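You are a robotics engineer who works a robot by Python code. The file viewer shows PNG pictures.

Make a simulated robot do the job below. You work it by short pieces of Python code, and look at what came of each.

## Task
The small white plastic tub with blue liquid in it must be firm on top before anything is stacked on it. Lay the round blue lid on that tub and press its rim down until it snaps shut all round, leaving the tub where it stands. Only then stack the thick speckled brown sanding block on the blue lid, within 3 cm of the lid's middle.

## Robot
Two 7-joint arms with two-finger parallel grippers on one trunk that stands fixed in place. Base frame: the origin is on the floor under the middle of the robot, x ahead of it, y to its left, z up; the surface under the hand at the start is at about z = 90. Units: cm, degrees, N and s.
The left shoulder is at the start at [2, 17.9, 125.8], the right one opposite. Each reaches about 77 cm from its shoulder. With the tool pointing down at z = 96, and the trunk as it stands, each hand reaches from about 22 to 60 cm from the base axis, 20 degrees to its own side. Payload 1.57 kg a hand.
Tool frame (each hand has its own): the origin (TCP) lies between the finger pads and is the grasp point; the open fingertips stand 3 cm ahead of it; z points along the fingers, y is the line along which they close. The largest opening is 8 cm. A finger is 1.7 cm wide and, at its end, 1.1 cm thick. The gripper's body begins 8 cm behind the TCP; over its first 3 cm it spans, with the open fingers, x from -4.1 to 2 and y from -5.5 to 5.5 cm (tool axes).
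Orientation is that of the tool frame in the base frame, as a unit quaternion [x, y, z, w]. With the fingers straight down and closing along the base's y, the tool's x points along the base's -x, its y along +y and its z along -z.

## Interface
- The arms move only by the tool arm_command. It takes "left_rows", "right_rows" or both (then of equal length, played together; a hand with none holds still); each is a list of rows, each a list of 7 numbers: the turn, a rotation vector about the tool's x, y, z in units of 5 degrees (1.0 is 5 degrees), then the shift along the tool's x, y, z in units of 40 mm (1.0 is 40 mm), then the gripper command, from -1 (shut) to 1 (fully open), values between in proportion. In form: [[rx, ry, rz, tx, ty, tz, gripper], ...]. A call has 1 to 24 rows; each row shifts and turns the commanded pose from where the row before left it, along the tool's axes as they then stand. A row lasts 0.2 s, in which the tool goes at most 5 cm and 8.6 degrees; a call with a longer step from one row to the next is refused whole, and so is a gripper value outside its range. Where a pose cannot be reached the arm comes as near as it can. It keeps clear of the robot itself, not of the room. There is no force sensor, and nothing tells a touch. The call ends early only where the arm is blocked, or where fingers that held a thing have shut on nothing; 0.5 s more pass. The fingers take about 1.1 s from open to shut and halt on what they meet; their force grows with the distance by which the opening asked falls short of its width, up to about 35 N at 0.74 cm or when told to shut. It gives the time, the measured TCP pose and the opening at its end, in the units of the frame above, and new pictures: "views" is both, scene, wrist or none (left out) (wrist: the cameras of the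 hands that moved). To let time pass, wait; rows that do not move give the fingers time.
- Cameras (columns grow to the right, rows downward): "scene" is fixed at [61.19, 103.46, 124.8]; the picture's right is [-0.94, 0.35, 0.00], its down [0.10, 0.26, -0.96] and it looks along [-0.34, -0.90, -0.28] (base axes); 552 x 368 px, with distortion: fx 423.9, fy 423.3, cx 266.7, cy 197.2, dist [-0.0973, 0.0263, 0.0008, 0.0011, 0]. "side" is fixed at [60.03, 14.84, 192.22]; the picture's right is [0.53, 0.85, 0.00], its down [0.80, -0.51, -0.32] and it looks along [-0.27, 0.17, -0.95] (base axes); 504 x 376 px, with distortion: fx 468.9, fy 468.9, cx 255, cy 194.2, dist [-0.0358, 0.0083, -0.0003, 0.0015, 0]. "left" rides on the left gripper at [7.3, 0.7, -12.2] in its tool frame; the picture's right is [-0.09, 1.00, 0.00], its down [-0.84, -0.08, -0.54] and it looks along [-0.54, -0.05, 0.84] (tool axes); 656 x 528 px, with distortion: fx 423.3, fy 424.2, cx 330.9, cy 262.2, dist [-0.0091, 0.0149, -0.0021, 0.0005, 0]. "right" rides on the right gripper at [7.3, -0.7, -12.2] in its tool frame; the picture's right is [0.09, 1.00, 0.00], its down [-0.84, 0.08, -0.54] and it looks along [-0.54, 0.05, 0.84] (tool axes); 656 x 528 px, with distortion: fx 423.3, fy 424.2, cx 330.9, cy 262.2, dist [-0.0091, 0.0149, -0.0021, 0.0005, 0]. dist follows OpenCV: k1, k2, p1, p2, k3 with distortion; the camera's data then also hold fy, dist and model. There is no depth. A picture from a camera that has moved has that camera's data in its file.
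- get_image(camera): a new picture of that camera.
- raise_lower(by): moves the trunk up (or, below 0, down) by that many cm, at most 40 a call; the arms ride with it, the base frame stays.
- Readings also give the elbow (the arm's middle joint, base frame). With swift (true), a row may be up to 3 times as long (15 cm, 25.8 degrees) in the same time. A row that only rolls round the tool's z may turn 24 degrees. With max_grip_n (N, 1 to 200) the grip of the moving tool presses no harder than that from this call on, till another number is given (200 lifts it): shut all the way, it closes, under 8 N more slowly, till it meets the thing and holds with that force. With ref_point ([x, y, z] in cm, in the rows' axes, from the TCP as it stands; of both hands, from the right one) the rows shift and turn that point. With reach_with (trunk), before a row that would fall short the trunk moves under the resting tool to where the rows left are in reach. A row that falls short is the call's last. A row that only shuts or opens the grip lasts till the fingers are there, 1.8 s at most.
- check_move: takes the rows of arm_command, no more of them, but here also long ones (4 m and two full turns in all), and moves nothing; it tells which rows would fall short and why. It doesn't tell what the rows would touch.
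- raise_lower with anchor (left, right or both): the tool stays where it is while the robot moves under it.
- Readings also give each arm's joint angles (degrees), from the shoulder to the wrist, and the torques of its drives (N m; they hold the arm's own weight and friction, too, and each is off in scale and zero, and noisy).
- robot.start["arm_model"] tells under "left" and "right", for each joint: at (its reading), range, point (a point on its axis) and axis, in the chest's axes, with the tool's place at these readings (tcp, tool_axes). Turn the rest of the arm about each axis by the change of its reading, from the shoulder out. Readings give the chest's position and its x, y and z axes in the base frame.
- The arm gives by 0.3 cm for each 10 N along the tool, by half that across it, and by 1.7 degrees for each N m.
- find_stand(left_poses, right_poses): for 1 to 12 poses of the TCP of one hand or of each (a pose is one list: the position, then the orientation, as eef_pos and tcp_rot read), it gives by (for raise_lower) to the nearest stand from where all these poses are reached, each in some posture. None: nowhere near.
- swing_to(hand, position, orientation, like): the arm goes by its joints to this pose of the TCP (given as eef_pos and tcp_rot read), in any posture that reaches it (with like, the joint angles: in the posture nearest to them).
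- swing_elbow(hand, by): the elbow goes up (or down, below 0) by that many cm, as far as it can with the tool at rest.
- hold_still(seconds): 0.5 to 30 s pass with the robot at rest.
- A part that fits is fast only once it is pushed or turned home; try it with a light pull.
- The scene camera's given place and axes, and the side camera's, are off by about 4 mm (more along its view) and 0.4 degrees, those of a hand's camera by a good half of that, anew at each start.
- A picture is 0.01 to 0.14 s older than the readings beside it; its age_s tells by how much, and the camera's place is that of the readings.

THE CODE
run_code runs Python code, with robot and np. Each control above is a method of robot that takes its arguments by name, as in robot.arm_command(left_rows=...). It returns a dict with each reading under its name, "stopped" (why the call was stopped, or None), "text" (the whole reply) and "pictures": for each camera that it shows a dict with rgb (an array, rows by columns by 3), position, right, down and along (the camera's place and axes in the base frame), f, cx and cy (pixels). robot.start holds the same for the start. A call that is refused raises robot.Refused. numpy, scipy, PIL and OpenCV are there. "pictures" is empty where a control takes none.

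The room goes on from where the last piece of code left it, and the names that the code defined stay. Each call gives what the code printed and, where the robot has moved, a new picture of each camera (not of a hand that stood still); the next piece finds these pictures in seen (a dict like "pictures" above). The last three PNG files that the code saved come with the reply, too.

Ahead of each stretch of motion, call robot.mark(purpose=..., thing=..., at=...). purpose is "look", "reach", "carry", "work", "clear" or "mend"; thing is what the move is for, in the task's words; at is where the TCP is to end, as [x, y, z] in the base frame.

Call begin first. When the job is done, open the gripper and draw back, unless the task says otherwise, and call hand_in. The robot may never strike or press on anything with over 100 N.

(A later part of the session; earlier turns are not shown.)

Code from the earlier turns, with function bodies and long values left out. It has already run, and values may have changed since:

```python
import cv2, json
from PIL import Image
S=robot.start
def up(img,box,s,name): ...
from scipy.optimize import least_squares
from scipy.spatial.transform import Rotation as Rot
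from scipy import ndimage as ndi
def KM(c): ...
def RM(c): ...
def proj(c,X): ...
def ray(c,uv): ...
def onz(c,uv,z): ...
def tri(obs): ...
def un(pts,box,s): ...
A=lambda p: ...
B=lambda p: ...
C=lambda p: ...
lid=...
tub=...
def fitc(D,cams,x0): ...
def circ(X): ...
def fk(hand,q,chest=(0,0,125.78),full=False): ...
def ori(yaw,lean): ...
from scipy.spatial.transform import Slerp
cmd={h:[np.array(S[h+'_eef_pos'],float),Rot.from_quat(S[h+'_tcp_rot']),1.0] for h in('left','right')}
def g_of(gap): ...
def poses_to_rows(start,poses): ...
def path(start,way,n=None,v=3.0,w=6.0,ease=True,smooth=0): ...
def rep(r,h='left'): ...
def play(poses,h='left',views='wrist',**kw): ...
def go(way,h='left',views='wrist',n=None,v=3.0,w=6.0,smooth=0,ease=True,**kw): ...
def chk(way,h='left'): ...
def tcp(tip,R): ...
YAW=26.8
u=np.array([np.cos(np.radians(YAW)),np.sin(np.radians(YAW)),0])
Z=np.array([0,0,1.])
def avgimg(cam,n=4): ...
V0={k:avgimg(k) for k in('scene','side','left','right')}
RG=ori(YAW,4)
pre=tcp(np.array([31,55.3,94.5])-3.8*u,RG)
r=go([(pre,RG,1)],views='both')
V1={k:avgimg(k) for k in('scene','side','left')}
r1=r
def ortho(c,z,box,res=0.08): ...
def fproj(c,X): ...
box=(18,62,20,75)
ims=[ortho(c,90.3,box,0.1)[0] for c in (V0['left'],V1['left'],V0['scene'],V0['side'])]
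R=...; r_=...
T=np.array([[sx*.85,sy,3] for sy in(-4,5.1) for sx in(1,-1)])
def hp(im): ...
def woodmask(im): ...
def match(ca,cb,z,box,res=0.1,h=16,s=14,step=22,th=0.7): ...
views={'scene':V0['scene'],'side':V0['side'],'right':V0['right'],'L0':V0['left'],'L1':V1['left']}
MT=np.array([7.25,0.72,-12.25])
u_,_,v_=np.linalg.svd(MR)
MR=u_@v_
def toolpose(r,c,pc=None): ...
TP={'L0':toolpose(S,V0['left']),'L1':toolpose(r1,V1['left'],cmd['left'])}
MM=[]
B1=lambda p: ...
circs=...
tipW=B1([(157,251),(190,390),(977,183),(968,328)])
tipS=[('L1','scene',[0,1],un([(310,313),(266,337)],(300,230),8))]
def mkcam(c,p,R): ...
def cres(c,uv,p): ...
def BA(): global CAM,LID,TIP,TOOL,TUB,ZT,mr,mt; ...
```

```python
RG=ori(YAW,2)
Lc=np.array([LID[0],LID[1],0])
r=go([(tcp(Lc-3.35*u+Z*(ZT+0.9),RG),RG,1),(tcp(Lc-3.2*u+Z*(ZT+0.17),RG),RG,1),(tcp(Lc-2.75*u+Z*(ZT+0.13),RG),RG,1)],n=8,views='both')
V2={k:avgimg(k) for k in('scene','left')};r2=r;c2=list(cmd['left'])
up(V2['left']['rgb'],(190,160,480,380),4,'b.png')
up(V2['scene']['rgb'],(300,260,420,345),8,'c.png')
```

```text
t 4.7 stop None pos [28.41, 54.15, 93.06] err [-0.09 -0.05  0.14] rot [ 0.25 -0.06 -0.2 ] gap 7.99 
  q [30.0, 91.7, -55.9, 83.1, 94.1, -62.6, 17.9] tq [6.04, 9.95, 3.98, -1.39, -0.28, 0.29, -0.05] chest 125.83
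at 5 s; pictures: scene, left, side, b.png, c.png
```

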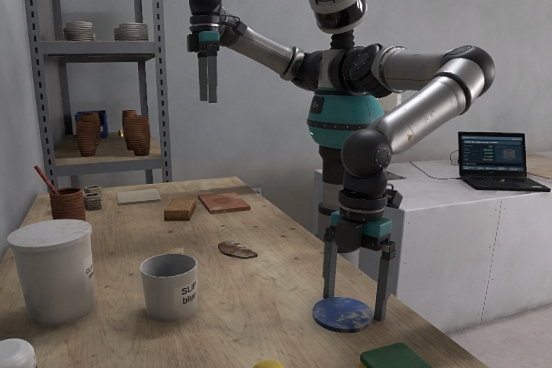

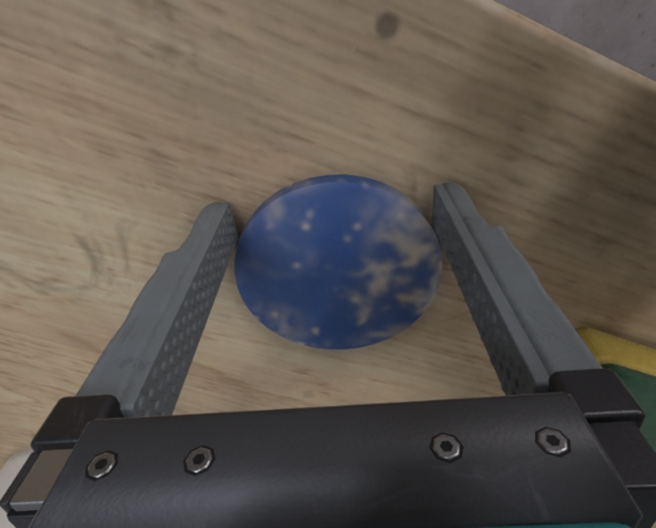

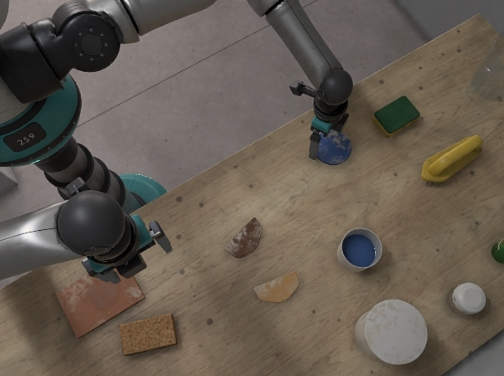

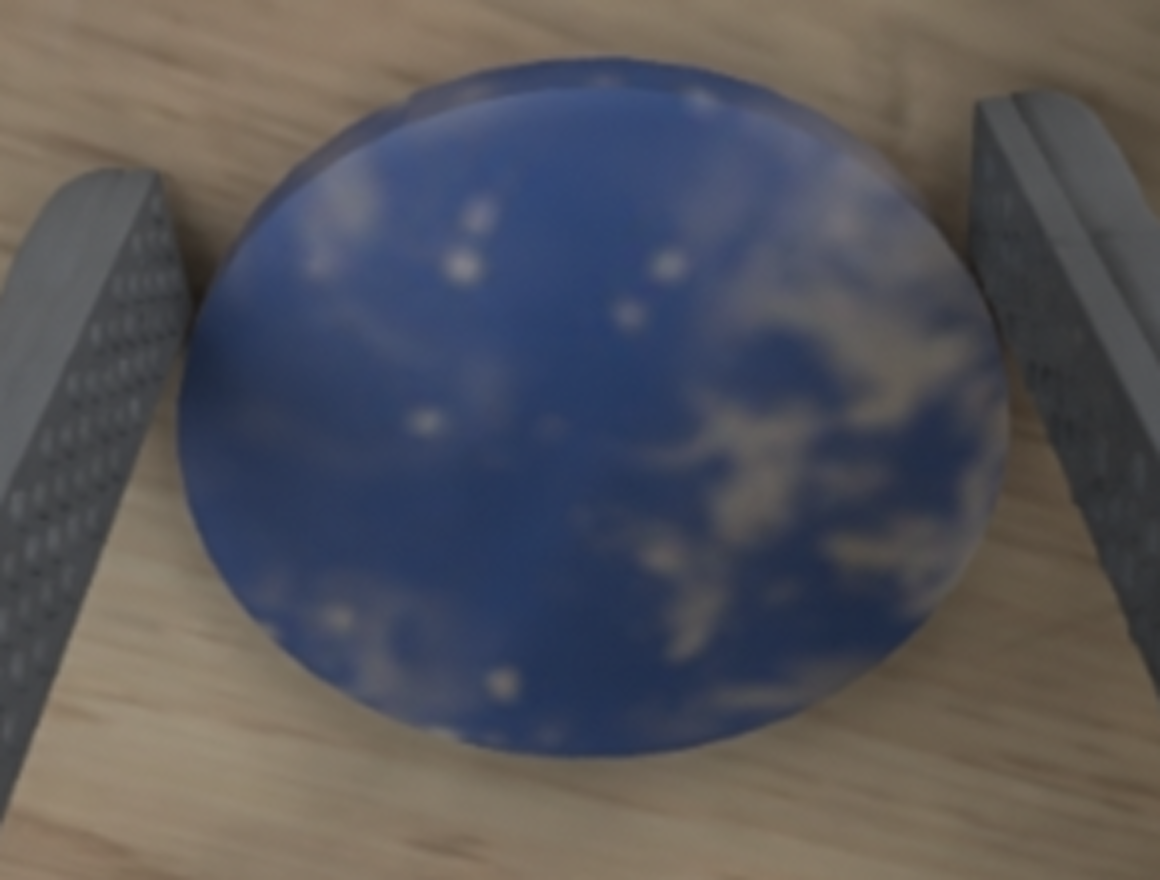

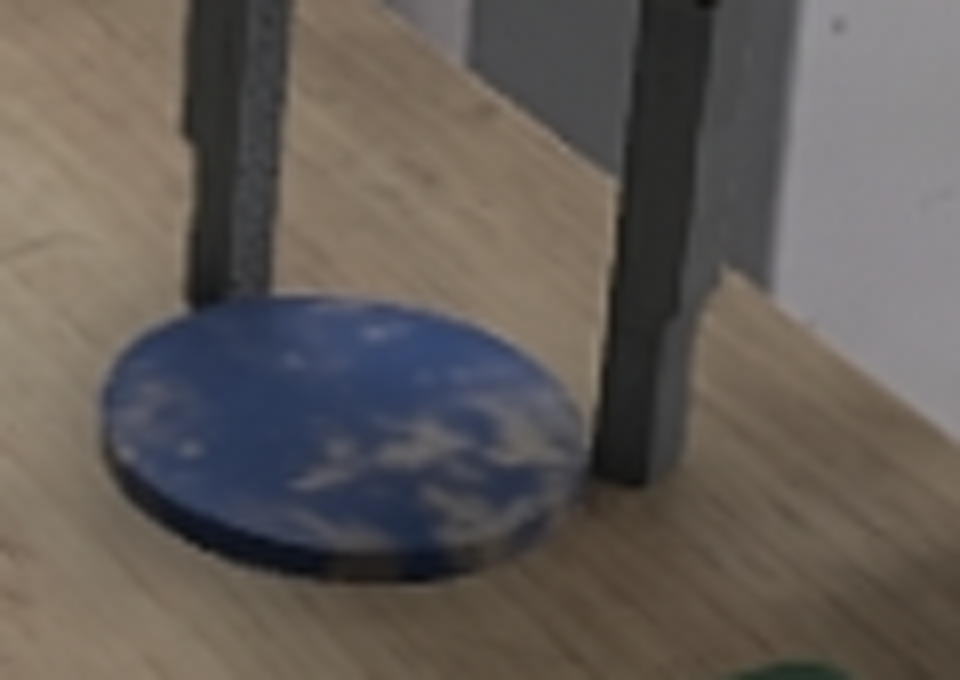

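```python
views['L2']=V2['left'];TP['L2']=toolpose(r2,V2['left'],c2)
for a,b in(('L2','L1'),('L2','L0')):
    m=match(views[a],views[b],90.1,(19,50,30,75),res=0.07,step=26);print(a,b,len(m));MM.append((a,b,m))
BA()
B2=lambda p:un(p,(190,160),4)
e2=B2([(178,410),(195,320),(250,222),(370,138),(490,98),(610,88),(730,108),(850,165),(950,255),(1008,400),(990,520),(910,640),(770,730),(590,759),(430,735),(290,652),(200,530)])
print(circ(onz(CAM['L2'],e2,LID[2])))
print(TOOL['L2'][1].apply(TIP)+TOOL['L2'][0], np.linalg.norm((TOOL['L2'][1].apply(TIP)+TOOL['L2'][0])[:,:2]-LID[:2],axis=1))
def blob(img,uv,h=4):
    g=img[...,0].astype(float);uv=np.array(uv,float)
    for _ in range(6):
        p=cv2.getRectSubPix(g.astype(np.float32),(2*h+1,2*h+1),tuple(uv));w=np.clip(p-(p.min()+.4*(p.max()-p.min())),0,None)
        yy,xx=np.mgrid[-h:h+1,-h:h+1];uv+=[(w*xx).sum()/w.sum(),(w*yy).sum()/w.sum()]
    return uv
d1=[blob(V1['left']['rgb'],p) for p in B1([(498,222),(663,224),(630,265),(466,353),(526,577)])]
d2=[blob(V2['left']['rgb'],p,5) for p in B2([(462,265),(668,265),(627,313),(427,421),(502,682)])]
print(onz(CAM['L1'],d1,LID[2]));print(onz(CAM['L2'],d2,LID[2]))
```

```text
L2 L1 26
L2 L0 23
rms [0.82, 1.19, 0.24, 0.4, 0.22, 0.72, 0.36, 0.46, 0.42, 0.38, 0.39, 0.44, 0.36, 0.86, 1.29, 0.74, 0.35, 0.74, 1.12, 0.48, 0.5]
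cams [[ 0.07  0.11 -0.47 -0.08 -0.    0.09]
 [-0.09  0.06 -0.35 -0.18  0.28  0.19]
 [-0.29  0.21 -0.09  0.04  0.24 -0.1 ]
 [ 0.43 -0.01 -0.35 -0.12  0.14  0.06]] 
poses [[ 0.07  0.03  0.01  0.03 -0.06  0.02]
 [-0.01 -0.02  0.04 -0.08  0.01 -0.06]
 [-0.04 -0.01 -0.03  0.04  0.02  0.01]]
ZT 89.83299001143143 0.0795415659289705 LID [31.07113079 55.48628722 90.50036868  4.50911379] [0.04152347 0.03343472 0.08171499 0.01150571] TUB [54.78481794 44.6199516  97.37694352  4.22175094] [0.06533321 0.06214665 0.07960612 0.01781869] tip [ 0.80350957 -4.08068028  2.99302687]
[3.1167e+01 5.5513e+01 4.5180e+00 4.0000e-02]
[[29.64284115 50.19079667 89.94045422]
 [31.07717073 50.91304006 90.00023422]
 [25.97172282 57.47985319 89.95920154]
 [27.40605241 58.20209658 90.01898154]] [5.48472711 4.57325115 5.47524126 4.56162471]
[[29.16009354 53.29133866 90.50036868]
 [28.40187472 55.24000375 90.50036868]
 [29.08819727 55.0798466  90.50036868]
 [31.12115079 53.5722143  90.50036868]
 [34.46100457 55.63924156 90.50036868]]
[[29.22591073 53.32756601 90.50036868]
 [28.45801387 55.27994535 90.50036868]
 [29.14738008 55.11653491 90.50036868]
 [31.18513637 53.61570242 90.50036868]
 [34.52881602 55.69361582 90.50036868]]
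at 5 s; pictures: none, as the robot has not moved
```

```python
p,R,_=cmd['left']
r=play([[p,R,g_of(7.2)]]*3,views='both',max_grip_n=6)
V3={k:avgimg(k,2) for k in('left','scene')}
d3=[blob(V3['left']['rgb'],p_,6) for p_ in d2];print(np.array(d3)-d2)
import time;time.sleep(2)
rr=robot.get_image(camera='left');print(rr['clock'],rr['left_finger_gap']);print(np.array([blob(rr['pictures']['left']['rgb'],p_,6) for p_ in d3])-d3)
up(V3['left']['rgb'],(190,160,480,380),4,'b.png')
```

```text
t 5.9 stop None pos [28.46, 54.12, 92.92] err [-0.04 -0.08 -0.  ] rot [ 0.25 -0.06 -0.2 ] gap 7.1 
  q [30.0, 91.6, -55.8, 83.1, 94.0, -62.6, 17.9] tq [5.58, 10.4, 3.89, -1.06, -0.14, 0.06, -0.09] chest 125.83
[[  0.69893437   5.23976267]
 [  7.02573258  -0.38057353]
 [  6.79840268   1.88539162]
 [ -8.17703649  -3.57525487]
 [-16.01500168  15.92867058]]
Traceback (most recent call last):
  File "code10", line 7, in <module>
    rr=robot.get_image(camera='left');print(rr['clock'],rr['left_finger_gap']);print(np.array([blob(rr['pictures']['left']['rgb'],p_,6) for p_ in d3])-d3)
                                            ~~^^^^^^^^^
KeyError: 'clock'
at 6 s; pictures: scene, left, side
```

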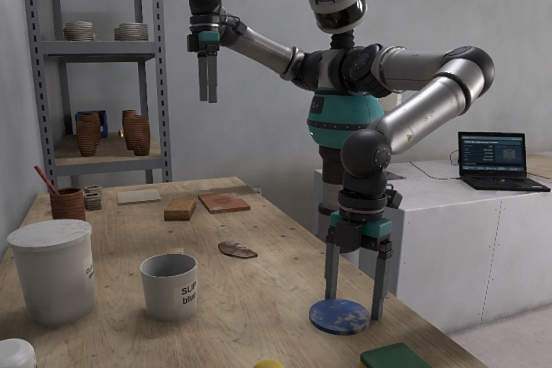

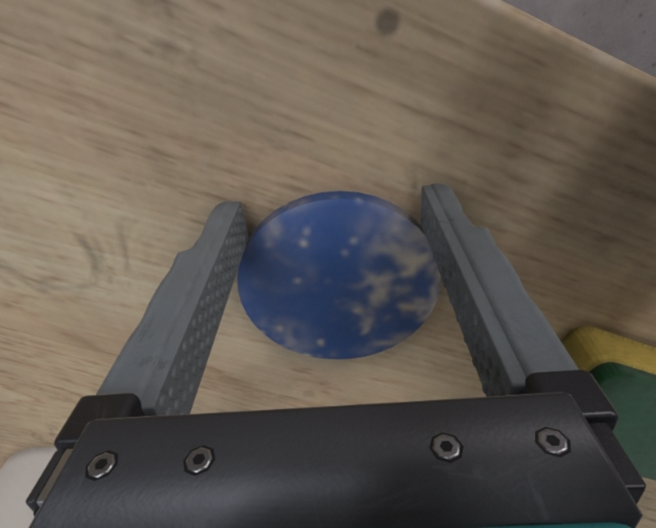

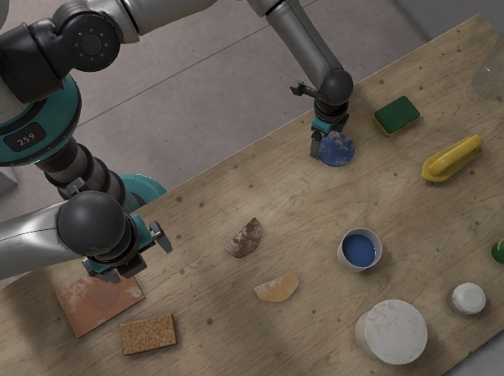

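```python
def wcam(r,c,pc=None):
    p,R=toolpose(r,c,pc);return mkcam(c,p+R.apply(mt),mr@R.as_matrix().T)
def fcam(k,c): d=dict(CAM[k]);d['rgb']=c['rgb'];return d
c3=wcam(r,V3['left'],cmd['left'])
d3=[blob(V3['left']['rgb'],p_,5) for p_ in [(304,243),(353,240),(345,253),(297,281),(320,342)]]
a=onz(CAM['L1'],d1,LID[2])[:,:2];b=onz(c3,d3,LID[2])[:,:2]
def rigid2(a,b,x):
    za=(a-a.mean(0))@[1,1j];zb=(b-b.mean(0))@[1,1j];w=(zb*za.conj()).sum();w/=abs(w);y=((x-a.mean(0))@[1,1j])*w
    return b.mean(0)+[y.real,y.imag],np.degrees(np.angle(w))
DOTS=a.copy();L3,ang=rigid2(a,b,LID[:2]);print(L3,ang)
print('edge',onz(CAM['L1'],[(425,0),(540,55),(655,109)],ZT),onz(CAM['L0'],[(0,31),(330,0)],ZT))
print('cabinet floor',onz(CAM['scene'],[(455,334),(551,309)],0))
for z in (70,75,80,85,90): print(z,onz(CAM['scene'],[(405,210),(551,193),(314,171)],z).round(0).tolist())
def hori(yaw,pitch=0,side=1):
    a=np.radians(yaw);b=np.radians(pitch);z=np.array([np.cos(a)*np.cos(b),np.sin(a)*np.cos(b),-np.sin(b)]);x=side*np.array([-np.sin(a),np.cos(a),0])
    return Rot.from_matrix(np.c_[x,np.cross(z,x),z])
RS=ori(0,0)
for side in(1,-1):
  for yaw in(15,30):
    RH=hori(yaw,0,side);zz=RH.as_matrix()[:,2];Le=np.array([22.2,L3[1],90.15]);RP=hori(yaw,11,side)
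    print(side,yaw,np.degrees((RS.inv()*RH).magnitude()))
    chk([(tcp([37,L3[1],90],RS),RS,.3),(tcp([26.8,L3[1],90],RS),RS,.3),(tcp([27,L3[1],95],RS),RS,.3),(tcp(Le-7*zz+5*Z,RH),RH,0),(tcp(Le-7*zz,RH),RH,0),(tcp(Le-3.8*zz,RH),RH,0),(tcp(Le-3.8*zz+12*Z,RH),RH,0),(tcp(TUB[:3]-3.8*zz+4*Z,RP),RP,0),(tcp(TUB[:3]-3.8*zz+1.5*Z,RP),RP,0)])
```

```text
[31.85106475 55.81800889] 3.6528117214945994
edge [[19.74936548 54.51290965 89.83299001]
 [19.72116344 60.05335628 89.83299001]
 [19.67916611 66.40042043 89.83299001]] [[19.80643335 10.79641496 89.83299001]
 [20.0843492  41.1707363  89.83299001]]
cabinet floor [[-9.17056089e+01 -3.27446030e+01 -1.42108547e-14]
 [-1.60827063e+02 -2.97811944e+01  1.42108547e-14]]
70 [[-53.0, -34.0, 70.0], [-141.0, -30.0, 70.0], [-51.0, -115.0, 70.0]]
75 [[-42.0, -21.0, 75.0], [-123.0, -18.0, 75.0], [-41.0, -95.0, 75.0]]
80 [[-32.0, -9.0, 80.0], [-104.0, -6.0, 80.0], [-30.0, -75.0, 80.0]]
85 [[-21.0, 4.0, 85.0], [-85.0, 7.0, 85.0], [-20.0, -55.0, 85.0]]
90 [[-11.0, 17.0, 90.0], [-67.0, 19.0, 90.0], [-10.0, -35.0, 90.0]]
1 15 111.75203816001061
every row is in reach
1 30 104.47751218592994
every row is in reach
-1 15 129.00657160467782
left hand would fall short: row 4, 5, 6, 7, 8, 9 (row 4: joint 2, 5 at its end (1 is at the shoulder); short by 3.4 cm and 29.0 degrees; another posture of the arm reaches the last pose; with reach_with the robot looks for a place from which the rows are in reach)
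-1 30 138.59037789072914
left hand would fall short: row 4, 5, 6, 7, 8, 9 (row 4: joint 2, 5 at its end (1 is at the shoulder); short by 4.7 cm and 43.0 degrees; another posture of the arm reaches the last pose; with reach_with the robot looks for a place from which the rows are in reach)
at 6 s; pictures: scene, side
```

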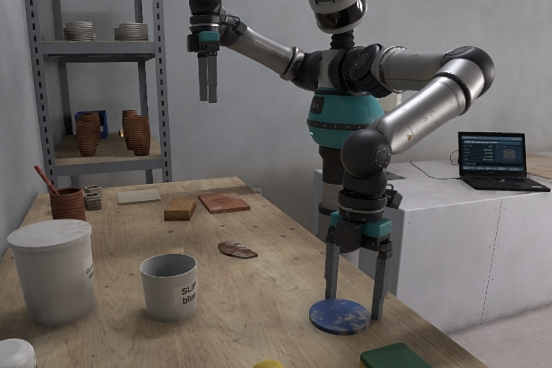

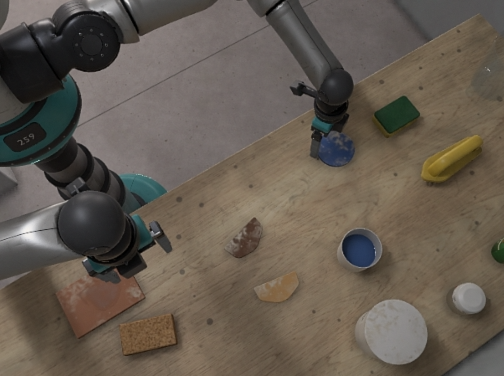

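```python
g5=g_of(5.0);yl=L3[1];p,R,g=cmd['left']
robot.mark(purpose='reach',thing='round blue lid',at=[37.1,float(yl),float(ZT+3.15)])
r=go([(p-0.2*u+2.2*Z,R,g),(tcp([33,yl-.6,ZT+3.2],ori(13,1)),ori(13,1),(g+g5)/2),(tcp([37.3,yl,ZT+2.4],RS),RS,g5),(tcp([37.1,yl,ZT+.15],RS),RS,g5)],n=11,smooth=0.6,views='both')
c=wcam(r,r['pictures']['left'],cmd['left'])
```

```text
t 8.6 stop None pos [37.01, 55.6, 92.96] err [-0.09 -0.22 -0.02] rot [0.23 0.23 0.34] gap 4.99 
  q [47.5, 67.0, -47.6, 51.9, 76.4, -82.5, -19.8] tq [8.5, 8.32, 3.2, 0.96, -0.05, 0.11, -0.04] chest 125.83
at 9 s; pictures: scene, left, side
```

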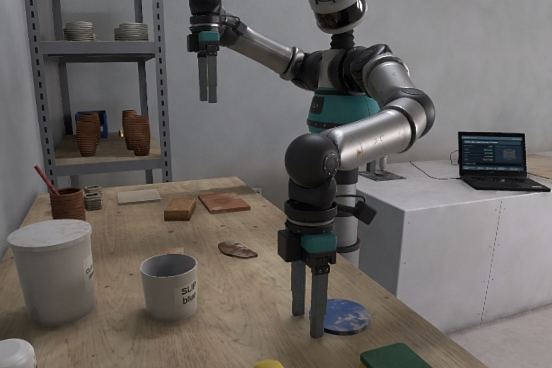

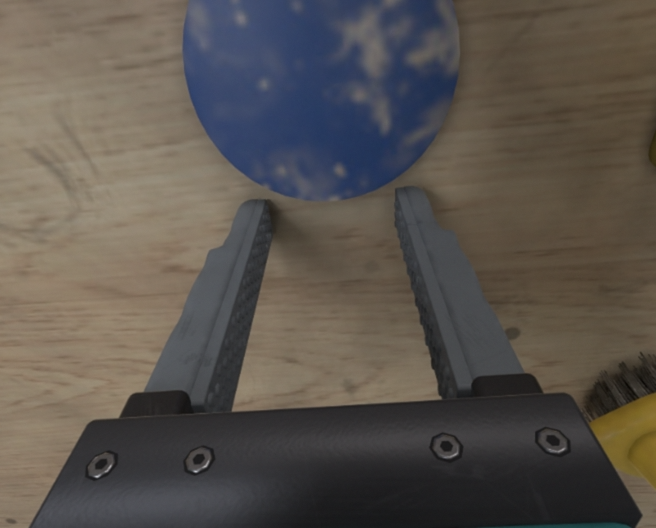

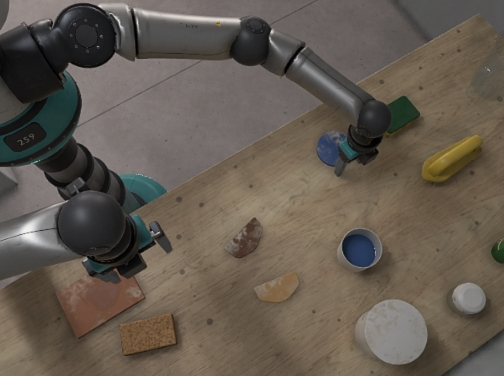

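```python
views['L3']=avgimg('left',3);TP['L3']=toolpose(r,views['L3'],cmd['left'])
tg=tcp([26.45,yl,ZT+.15],RS)
robot.mark(purpose='work',thing='round blue lid',at=[float(x) for x in tg])
r=go([(tg,RS,g5)],n=11,views='both')
V4={k:avgimg(k) for k in('scene','side','left')};r4=r;c4=list(cmd['left'])
box=(14,34,44,68)
ims=[ortho(c,LID[2],box,0.05)[0] for c in (wcam(r,V4['left'],cmd['left']),fcam('scene',V4['scene']),fcam('side',V4['side']))]
Image.fromarray(np.hstack(ims)).save('a.png')
```

```text
t 11.1 stop None pos [26.5, 55.76, 93.1] err [ 0.05 -0.06  0.12] rot [ 0.11  0.11 -0.11] gap 4.99 
  q [23.5, 93.2, -51.9, 80.1, 98.4, -62.8, -14.1] tq [5.06, 11.4, 3.56, -1.28, -0.1, 0.02, -0.07] chest 125.83
at 11 s; pictures: scene, left, side, a.png
```

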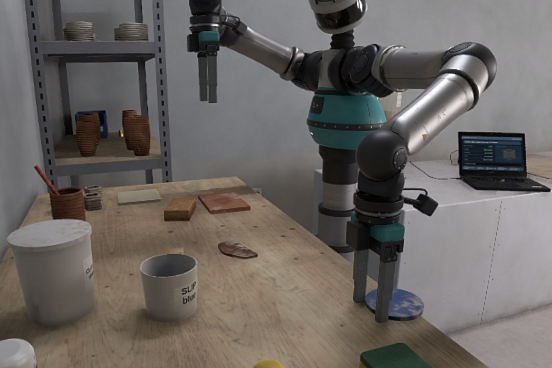

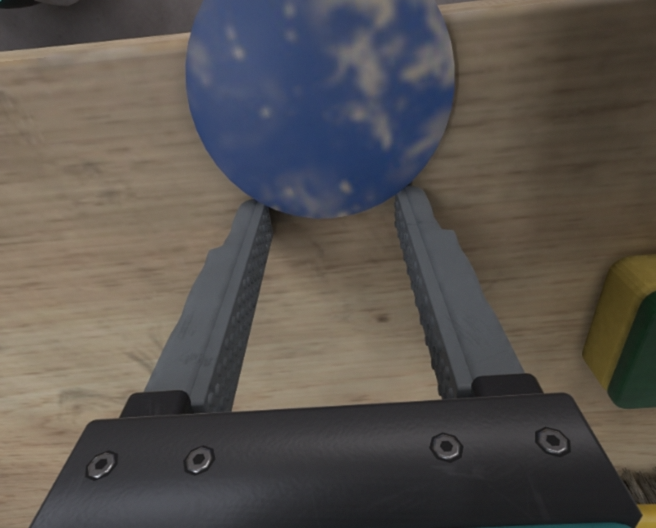

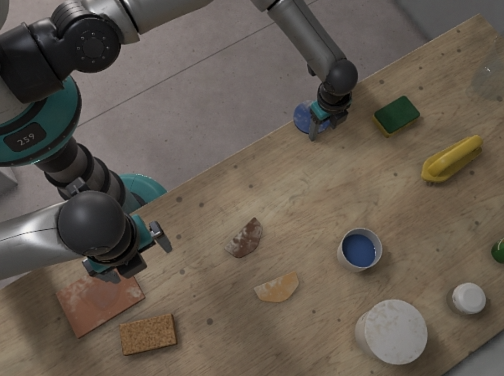

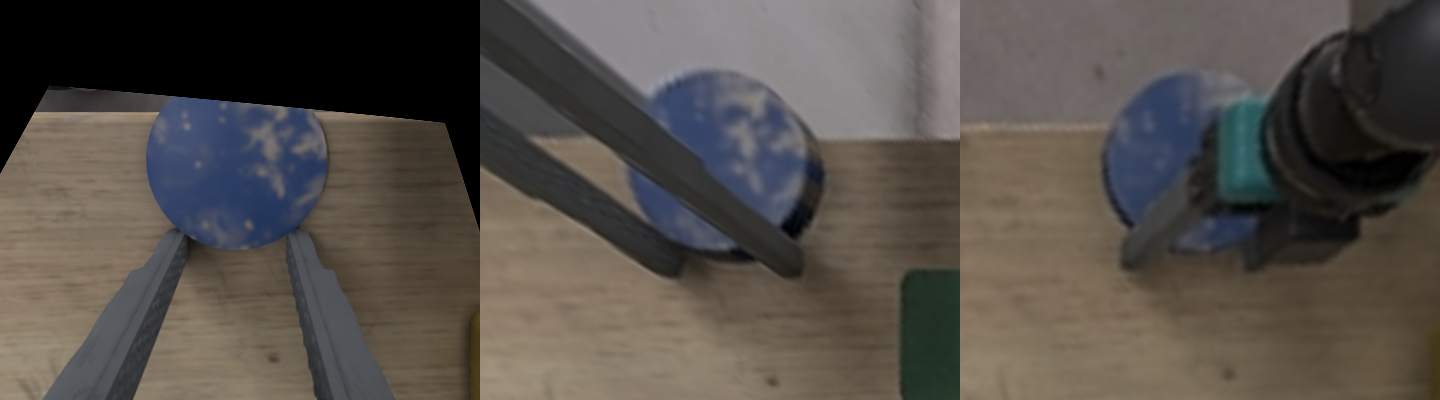

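```python
c4w=wcam(r4,V4['left'],c4)
d4=[blob(V4['left']['rgb'],p_,6) for p_ in [(239,52),(290,9),(290,37),(266,112),(345,187)]]
L4,ang=rigid2(DOTS,onz(c4w,d4,LID[2])[:,:2],LID[:2]);print(L4,ang)
def handpts(gap):
    P=[]
    for s in(1,-1):
        for x in(-.85,.85):
            for z,t in((3,1.1),(0,1.6),(-4,1.8),(-8,1.8)): P+=[[x,s*gap/2,z],[x,s*(gap/2+t),z]]
        for x in(-4.1,2):
            for z in(-8,-11,-14): P.append([x,s*5.6,z])
        for x in(6,10):
            for z in(-11,-16): P.append([x,.7+s*2.5,z])
    for a in np.arange(0,6.28,.78): P+=[[4.5*np.cos(a),4.5*np.sin(a),-21]]
    return np.array(P)
def clr(poses,boxes):
    out={}
    for nm,(lo,hi) in boxes.items():
        ds=[]
        for p,R,g in poses:
            X=R.apply(handpts((g+1)*4))+p;ds.append(np.linalg.norm(np.maximum(np.maximum(np.array(lo)-X,X-np.array(hi)),0),axis=1).min())
        out[nm]=np.round(ds,1).tolist()
    return out
PY=25;RH=hori(PY);zh=RH.as_matrix()[:,2];Le=np.array([L4[0],L4[1],(ZT+LID[2])/2]);g3=g_of(3.0)
sl=Slerp([0,1],Rot.concatenate([RS,RH]));f=lambda t:sl([t])[0]
way=[(tcp([27.0,yl,ZT+2.6],f(.02)),f(.02),g5),(tcp([23,55,ZT+6],f(.35)),f(.35),(g5+g3)/2),(tcp([15.2,52.8,ZT+4.5],f(.8)),f(.8),g3),(tcp(Le-7.2*zh+.4*Z,f(.98)),f(.98),g3),(tcp(Le-5.8*zh,RH),RH,g3)]
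ps=path(cmd['left'],way,n=21,smooth=0.7,v=2.5)
print(clr(ps,{'table':((19.7,-50,85),(80,120,ZT)),'lid':((17.5,51.4,ZT),(26.4,60.4,90.5)),'sponge':((29,66,ZT),(38,78,94))}))
rows=np.array(poses_to_rows(cmd['left'],ps));print(np.linalg.norm(rows[:,:3],axis=1).max()*5,np.linalg.norm(rows[:,3:6],axis=1).max()*4)
print(robot.check_move(left_rows=rows.tolist())['text'])
```

```text
[21.87981013 55.77255295] 8.207787600294479
{'table': [1.1, 2.2, 2.6, 2.8, 3.0, 3.3, 3.7, 4.1, 4.0, 3.5, 3.2, 3.2, 3.3, 3.8, 4.5, 4.6, 4.2, 4.1, 4.0, 3.5, 2.7], 'lid': [0.4, 1.5, 1.9, 2.1, 2.3, 2.6, 3.0, 3.4, 3.3, 2.8, 2.4, 2.0, 1.9, 2.0, 2.3, 2.3, 2.0, 1.9, 1.8, 1.5, 1.3], 'sponge': [6.3, 6.4, 6.9, 7.2, 7.6, 8.3, 9.1, 10.0, 11.0, 12.0, 13.1, 14.3, 15.5, 16.7, 17.9, 18.4, 18.4, 18.5, 18.6, 18.2, 17.4]}
7.0665596951548455 1.4681561539513448
every row is in reach
at 11 s; pictures: scene, side
```

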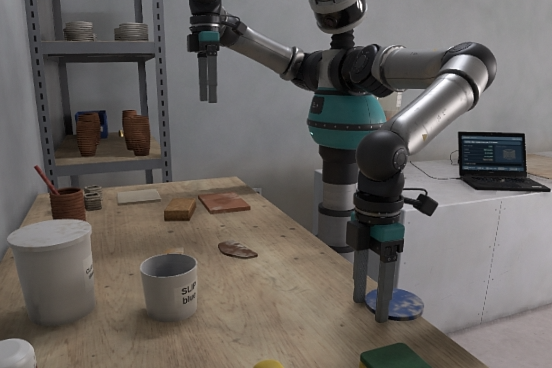

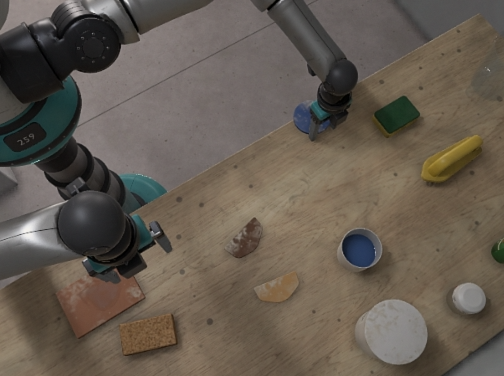

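```python
robot.mark(purpose='reach',thing='round blue lid',at=[float(x) for x in tcp(Le-3.8*zh,RH)])
r=play(ps,views='both',max_grip_n=200)
V5={k:avgimg(k) for k in('scene','side','left')};r5=r;c5=list(cmd['left'])
def ring(c,r,n=90,nrm=(0,0,1)):
    nrm=np.array(nrm,float);nrm/=np.linalg.norm(nrm);a=np.cross(nrm,[0,1,0]);a/=np.linalg.norm(a);b=np.cross(nrm,a);t=np.linspace(0,2*np.pi,n,endpoint=False)
    return np.array(c)+r*(np.outer(np.cos(t),a)+np.outer(np.sin(t),b))
def overlay(c,sets,box,s,name=None):
    x0,y0,x1,y1=box;im=cv2.resize(c['rgb'][y0:y1,x0:x1],None,fx=s,fy=s,interpolation=cv2.INTER_CUBIC)
    for X,col in zip(sets,[(255,0,0),(0,255,0),(255,255,0),(255,0,255),(0,255,255)]):
        for q in (fproj(c,X)-(x0,y0)+.5)*s-.5: cv2.circle(im,(int(round(q[0])),int(round(q[1]))),1,col,-1)
    if name: Image.fromarray(im).save(name)
    return im
def tips(r,c,pc=None):
    p,R=toolpose(r,c,pc);h=r['left_finger_gap']/2
    return R.apply([[x,s*y,3] for x in(-.8,.8) for s in(1,-1) for y in(h+.06,h+1.1)])+p
sets=[ring([*L4,LID[2]],4.51),ring([*L4,ZT],4.51),tips(r,V5['left'],c5),ring(TUB[:3],TUB[3])]
overlay(wcam(r,V5['left'],c5),sets,(220,20,460,300),4,'a.png');overlay(fcam('scene',V5['scene']),sets,(350,265,470,335),9,'b.png');
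```

```text
t 15.9 stop None pos [13.94, 51.84, 90.2] err [ 0.04 -0.21  0.03] rot [-0.09  0.16 -0.11] gap 3.04 
  q [24.0, 73.2, -134.9, 88.5, -55.4, -114.0, 89.5] tq [1.47, 9.63, -2.18, 0.08, -0.23, -0.7, -0.16] chest 125.75
at 16 s; pictures: scene, left, side, a.png, b.png
```

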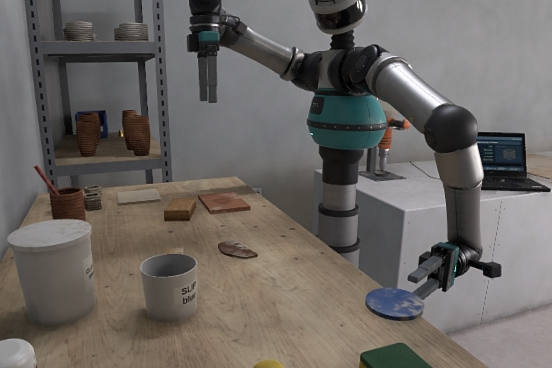

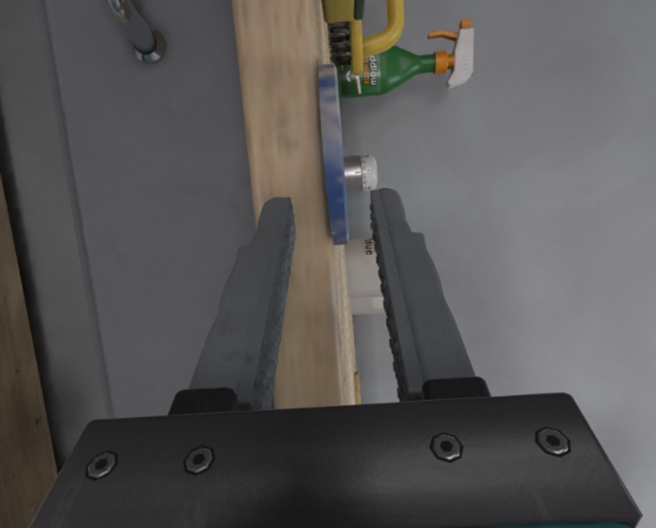

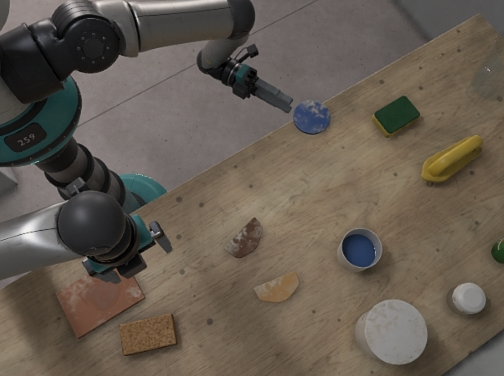

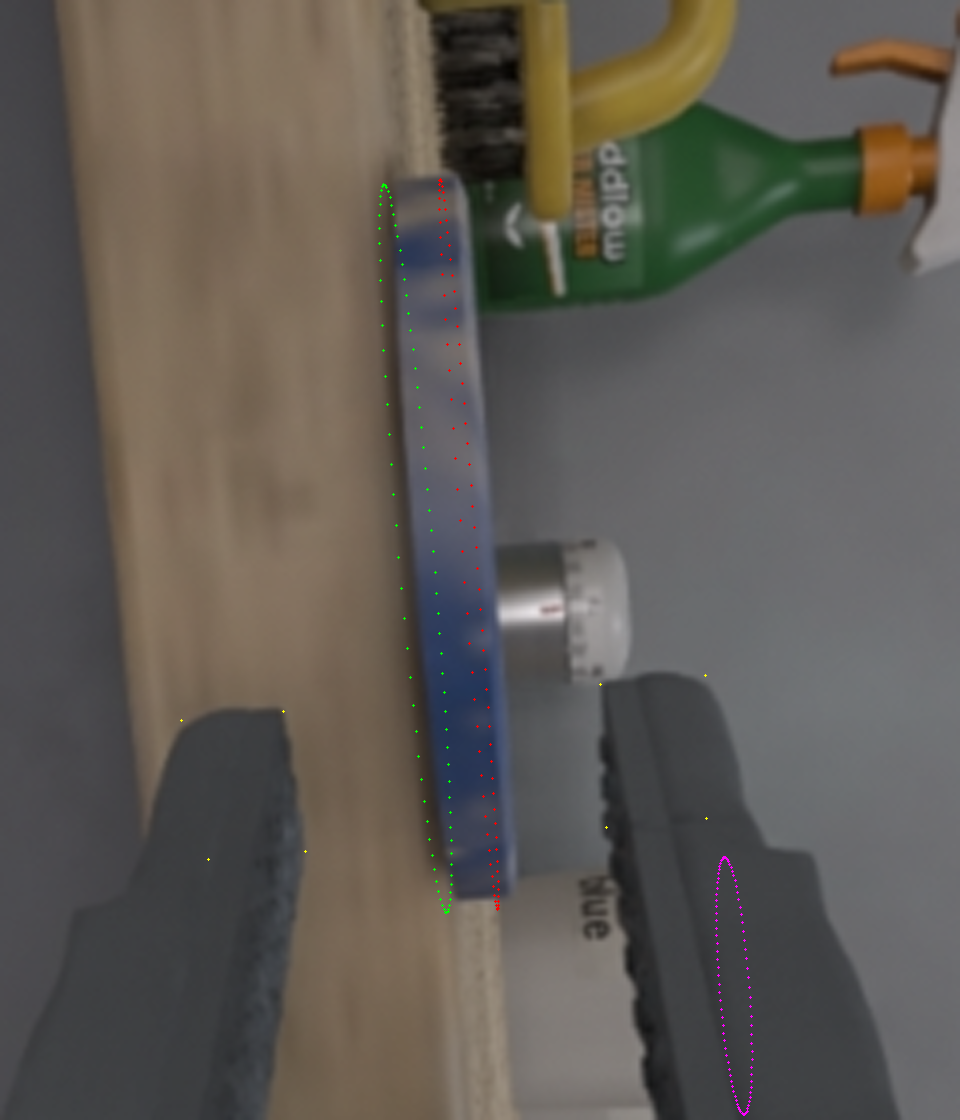

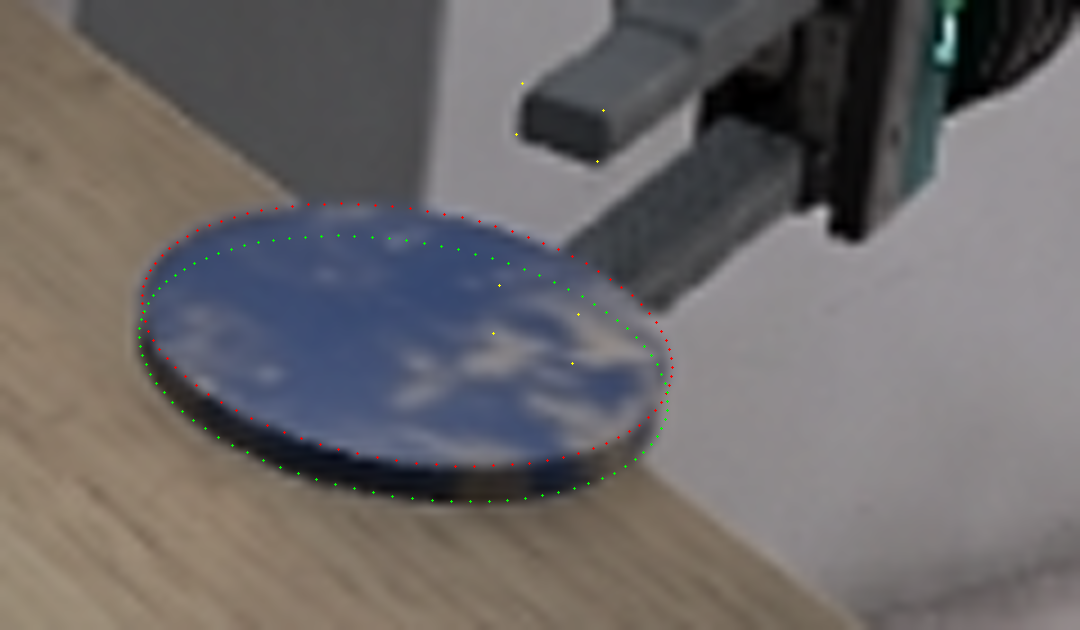

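```python
Le=np.array([L4[0]-0.03,L4[1]+0.2,90.33])
tg=tcp(Le-3.5*zh,RH)
ps=path(cmd['left'],[(tg,RH,g_of(1.9))],n=5)+[[tg,RH,-1]]
t=robot.check_move(left_rows=poses_to_rows(cmd['left'],ps))['text'];print(t)
if 'every row' in t:
    r=play(ps,views='both',max_grip_n=18)
    V6={k:avgimg(k) for k in('scene','side','left')};r6=r;c6=list(cmd['left'])
    sets=[ring([*L4,90.68],4.51),ring([*L4,90],4.51),tips(r,V6['left'],c6)]
    overlay(wcam(r,V6['left'],c6),sets,(220,0,460,280),4,'a.png');overlay(fcam('scene',V6['scene']),[ring([*L4,LID[2]],4.51)],(350,265,470,335),9,'b.png')
```

```text
every row is in reach
t 18.0 stop None pos [15.98, 53.23, 90.49] err [0.02 0.   0.16] rot [-0.04 -0.07 -0.11] gap 0.67 
  q [21.2, 76.0, -126.4, 87.3, -58.2, -107.7, 88.7] tq [1.19, 9.82, -1.4, -0.7, -0.13, -0.77, -0.09] chest 125.81
at 18 s; pictures: scene, left, side, a.png, b.png
```

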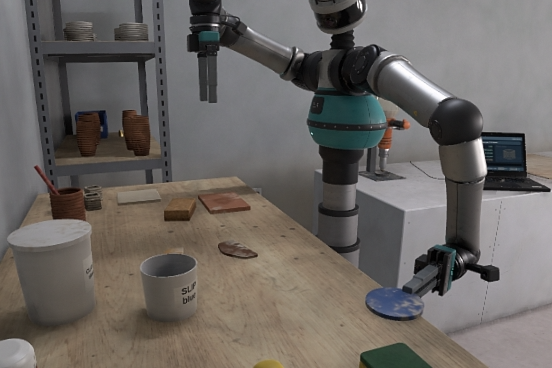

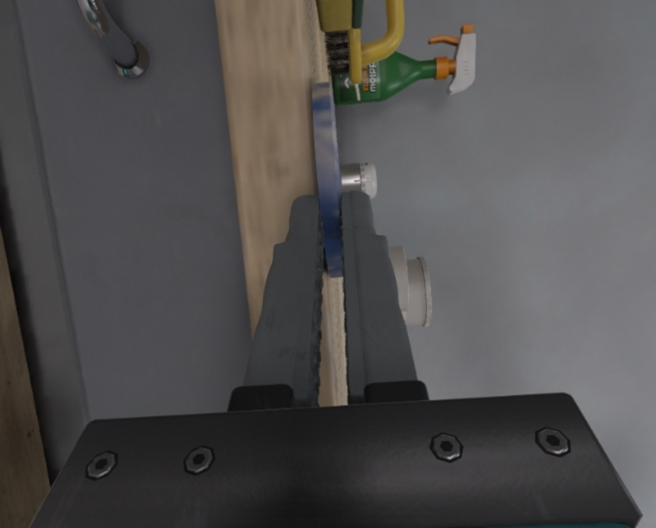

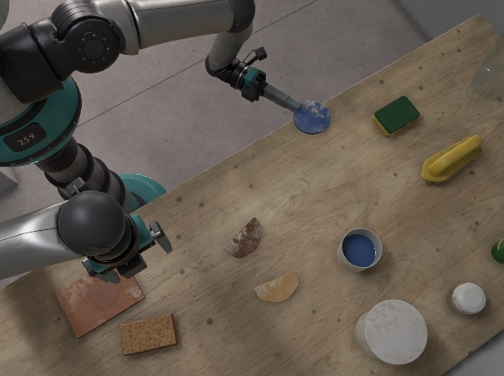

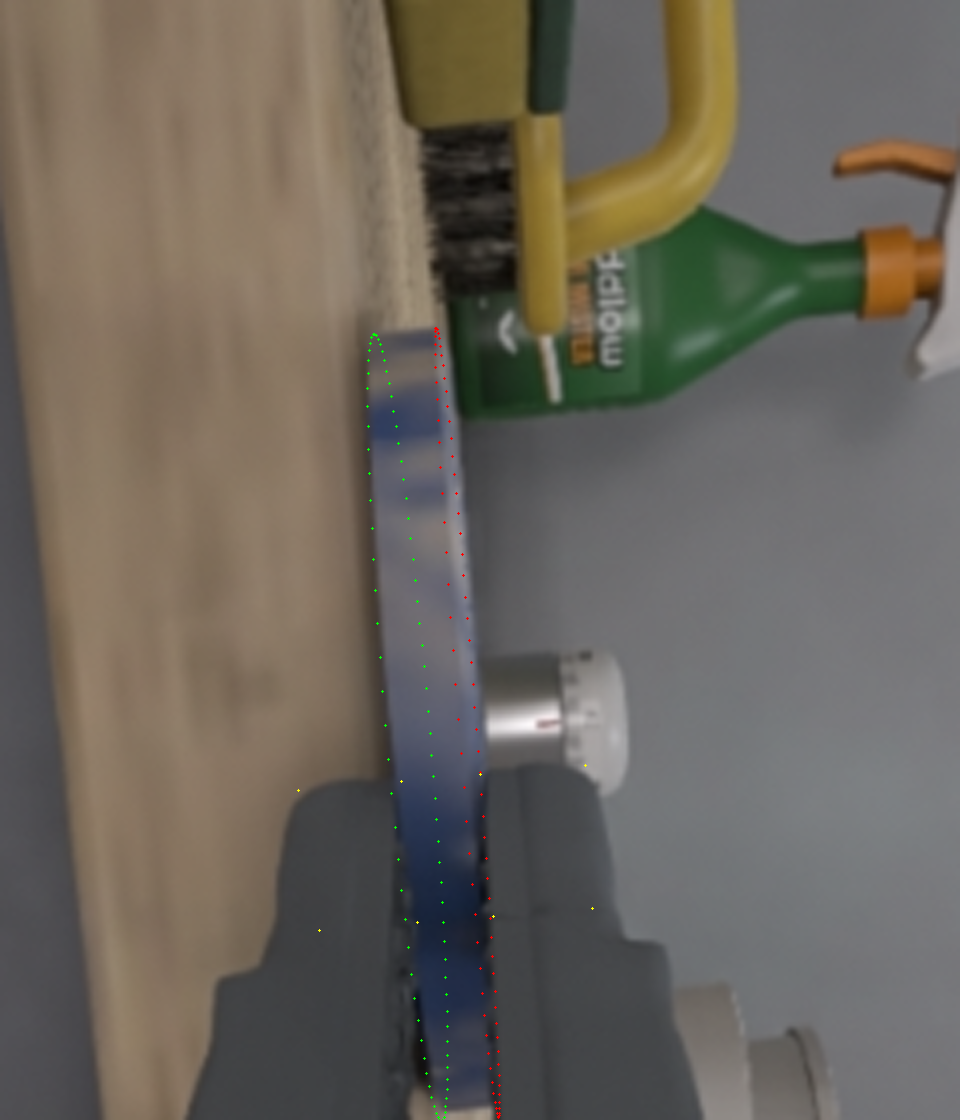

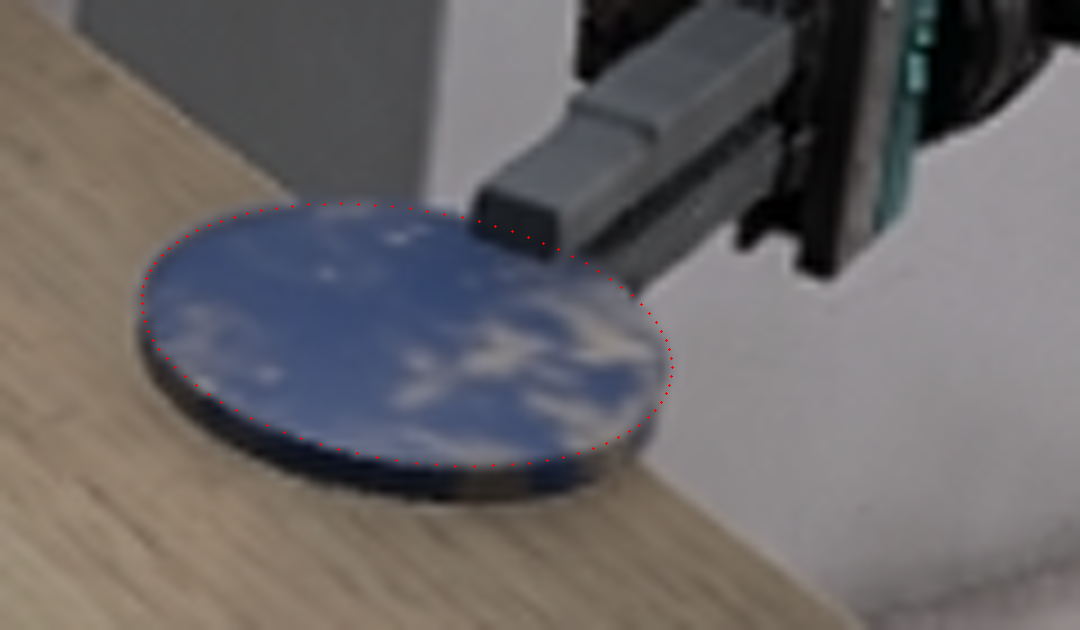

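```python
RP=hori(PY,9)
robot.mark(purpose='carry',thing='round blue lid',at=[float(x) for x in tcp(TUB[:3]-3.5*zh+1.6*Z,RP)])
p,R,g=cmd['left']
ps=path(cmd['left'],[(p+3.2*Z,RH,-1),(tcp([29,51.3,98],hori(PY,2)),hori(PY,2),-1)],n=10,smooth=0.6)
print(clr(ps,{'table':((19.6,-50,85),(80,120,90))}))
r=play(ps,views='both')
V7={k:avgimg(k) for k in('scene','side','left')};r7=r;c7=list(cmd['left'])
Image.fromarray(np.hstack([overlay(V6['left'],[],(280,60,390,300),4),overlay(V7['left'],[],(280,60,390,300),4)])).save('a.png')
```

```text
{'table': [0.6, 1.4, 2.6, 3.1, 3.6, 3.8, 2.5, 2.1, 2.5, 2.8]}
t 20.5 stop None pos [26.15, 50.08, 98.12] err [-0.13  0.05  0.02] rot [ 0.42  0.09 -0.3 ] gap 0.67 
  q [29.9, 93.9, -108.1, 112.4, -63.3, -85.5, 67.6] tq [2.6, 9.29, 1.07, 0.4, -0.6, -0.74, -0.09] chest 125.66
at 20 s; pictures: scene, left, side, a.png
```

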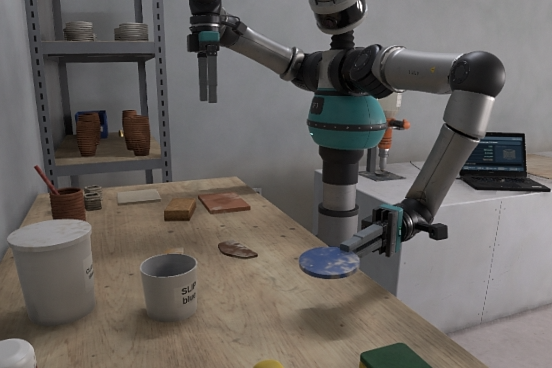

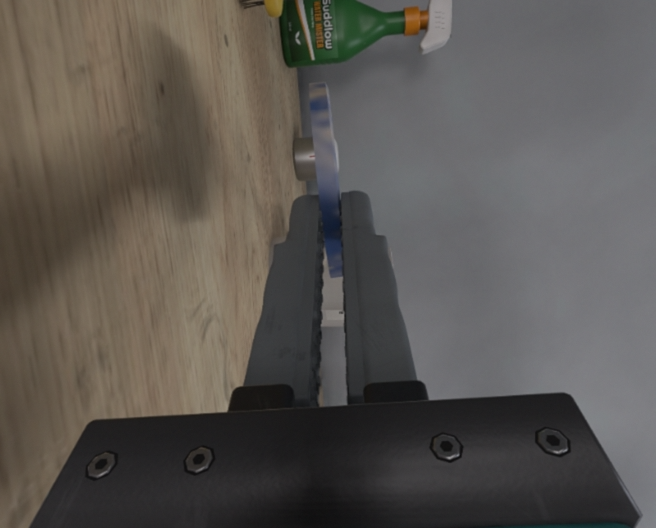

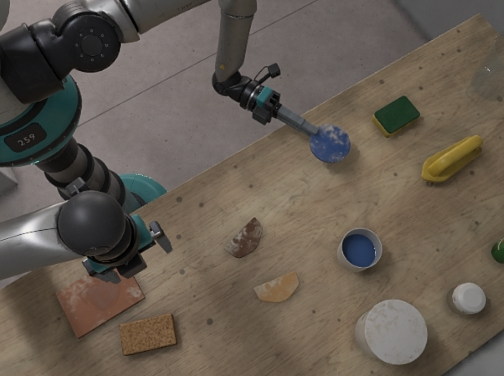

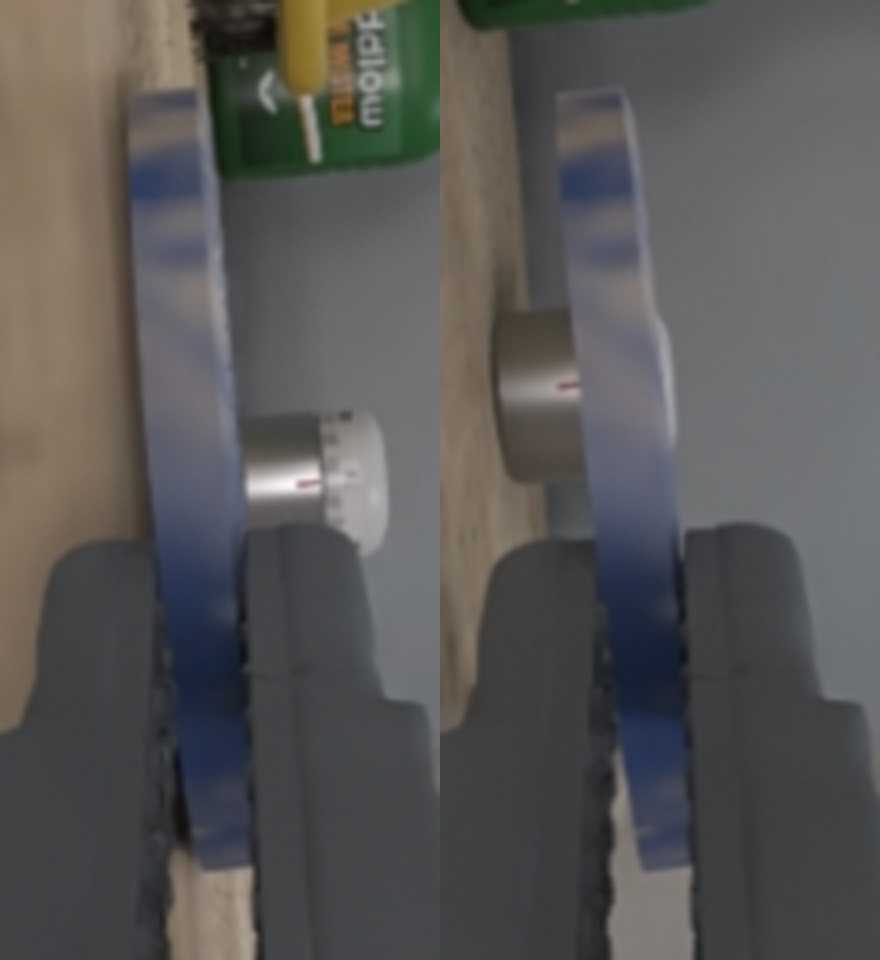

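```python
# lid in tool frame: centre of its bottom ring, and its normal (tool y is up)
droop=2.5
nl=np.array([0,np.cos(np.radians(droop)),np.sin(np.radians(droop))]);cl=np.array([-0.05,-0.35-4.3*np.sin(np.radians(droop)),6.5])
RP=hori(PY,10)
phi=np.radians(10+droop)
cb=np.array([TUB[0],TUB[1],97.55-0.42+4.3*np.sin(phi)])+0.3*zh
pf=cb-RP.apply(cl);print(pf,'finger underside at rim',(pf+RP.apply([0,-1.47,2.4])))
p,R,g=cmd['left']
ps=path(cmd['left'],[(pf-10*zh+2.6*Z+np.array([0,3,0]),hori(PY,6),-1),(pf-1.5*zh+2.4*Z,RP,-1),(pf+1.2*Z,RP,-1)],n=13,smooth=1.2)
print(clr(ps,{'table':((19.6,-50,85),(80,120,90))}));print([np.round(q+Q.apply(cl+[0,-.2,4.5]),1).tolist() for q,Q,_ in ps])
t=robot.check_move(left_rows=poses_to_rows(cmd['left'],ps))['text'];print(t)
if 'every row' in t:
    r=play(ps,views='both')
    V8={k:avgimg(k) for k in('scene','side','left')};r8=r;c8=list(cmd['left'])
    def show(r,V,pc,dz=0):
        p,R=toolpose(r,V['left'],pc);n=R.apply(nl);c=p+R.apply(cl)
        sets=[ring(c+.7*n,4.51,60,n),ring(c,4.51,60,n),ring(TUB[:3],TUB[3],60)]
        overlay(wcam(r,V['left'],pc),sets,(200,40,420,320),4,'a.png');overlay(fcam('scene',V['scene']),sets,(125,215,235,300),10,'b.png');overlay(fcam('side',V['side']),sets,(325,215,400,285),12,'c.png')
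    show(r8,V8,c8)
```

```text
[49.31867731 42.12621726 99.71880007] finger underside at rim [51.22942407 43.01721311 97.85437704]
{'table': [3.1, 3.5, 4.0, 4.7, 5.4, 6.1, 6.9, 7.5, 7.7, 7.8, 7.8, 7.3, 6.8]}
[[37.1, 54.1, 97.2], [38.3, 53.3, 97.5], [39.9, 52.2, 97.9], [41.8, 51.0, 98.4], [43.8, 49.6, 98.9], [46.0, 48.2, 99.4], [48.2, 46.7, 99.9], [50.5, 45.7, 100.3], [52.9, 45.6, 100.1], [55.1, 45.8, 99.8], [57.0, 46.0, 99.4], [58.3, 46.3, 98.8], [59.0, 46.6, 98.3]]
every row is in reach
t 23.5 stop None pos [49.25, 42.02, 100.94] err [-0.07 -0.11  0.02] rot [ 0.15 -0.16 -0.49] gap 0.67 
  q [48.5, 73.2, -84.2, 104.6, -27.4, -60.2, 28.2] tq [7.79, 6.11, 4.08, 1.04, -0.94, -0.44, -0.08] chest 125.66
at 24 s; pictures: scene, left, side, a.png, b.png, c.png
```

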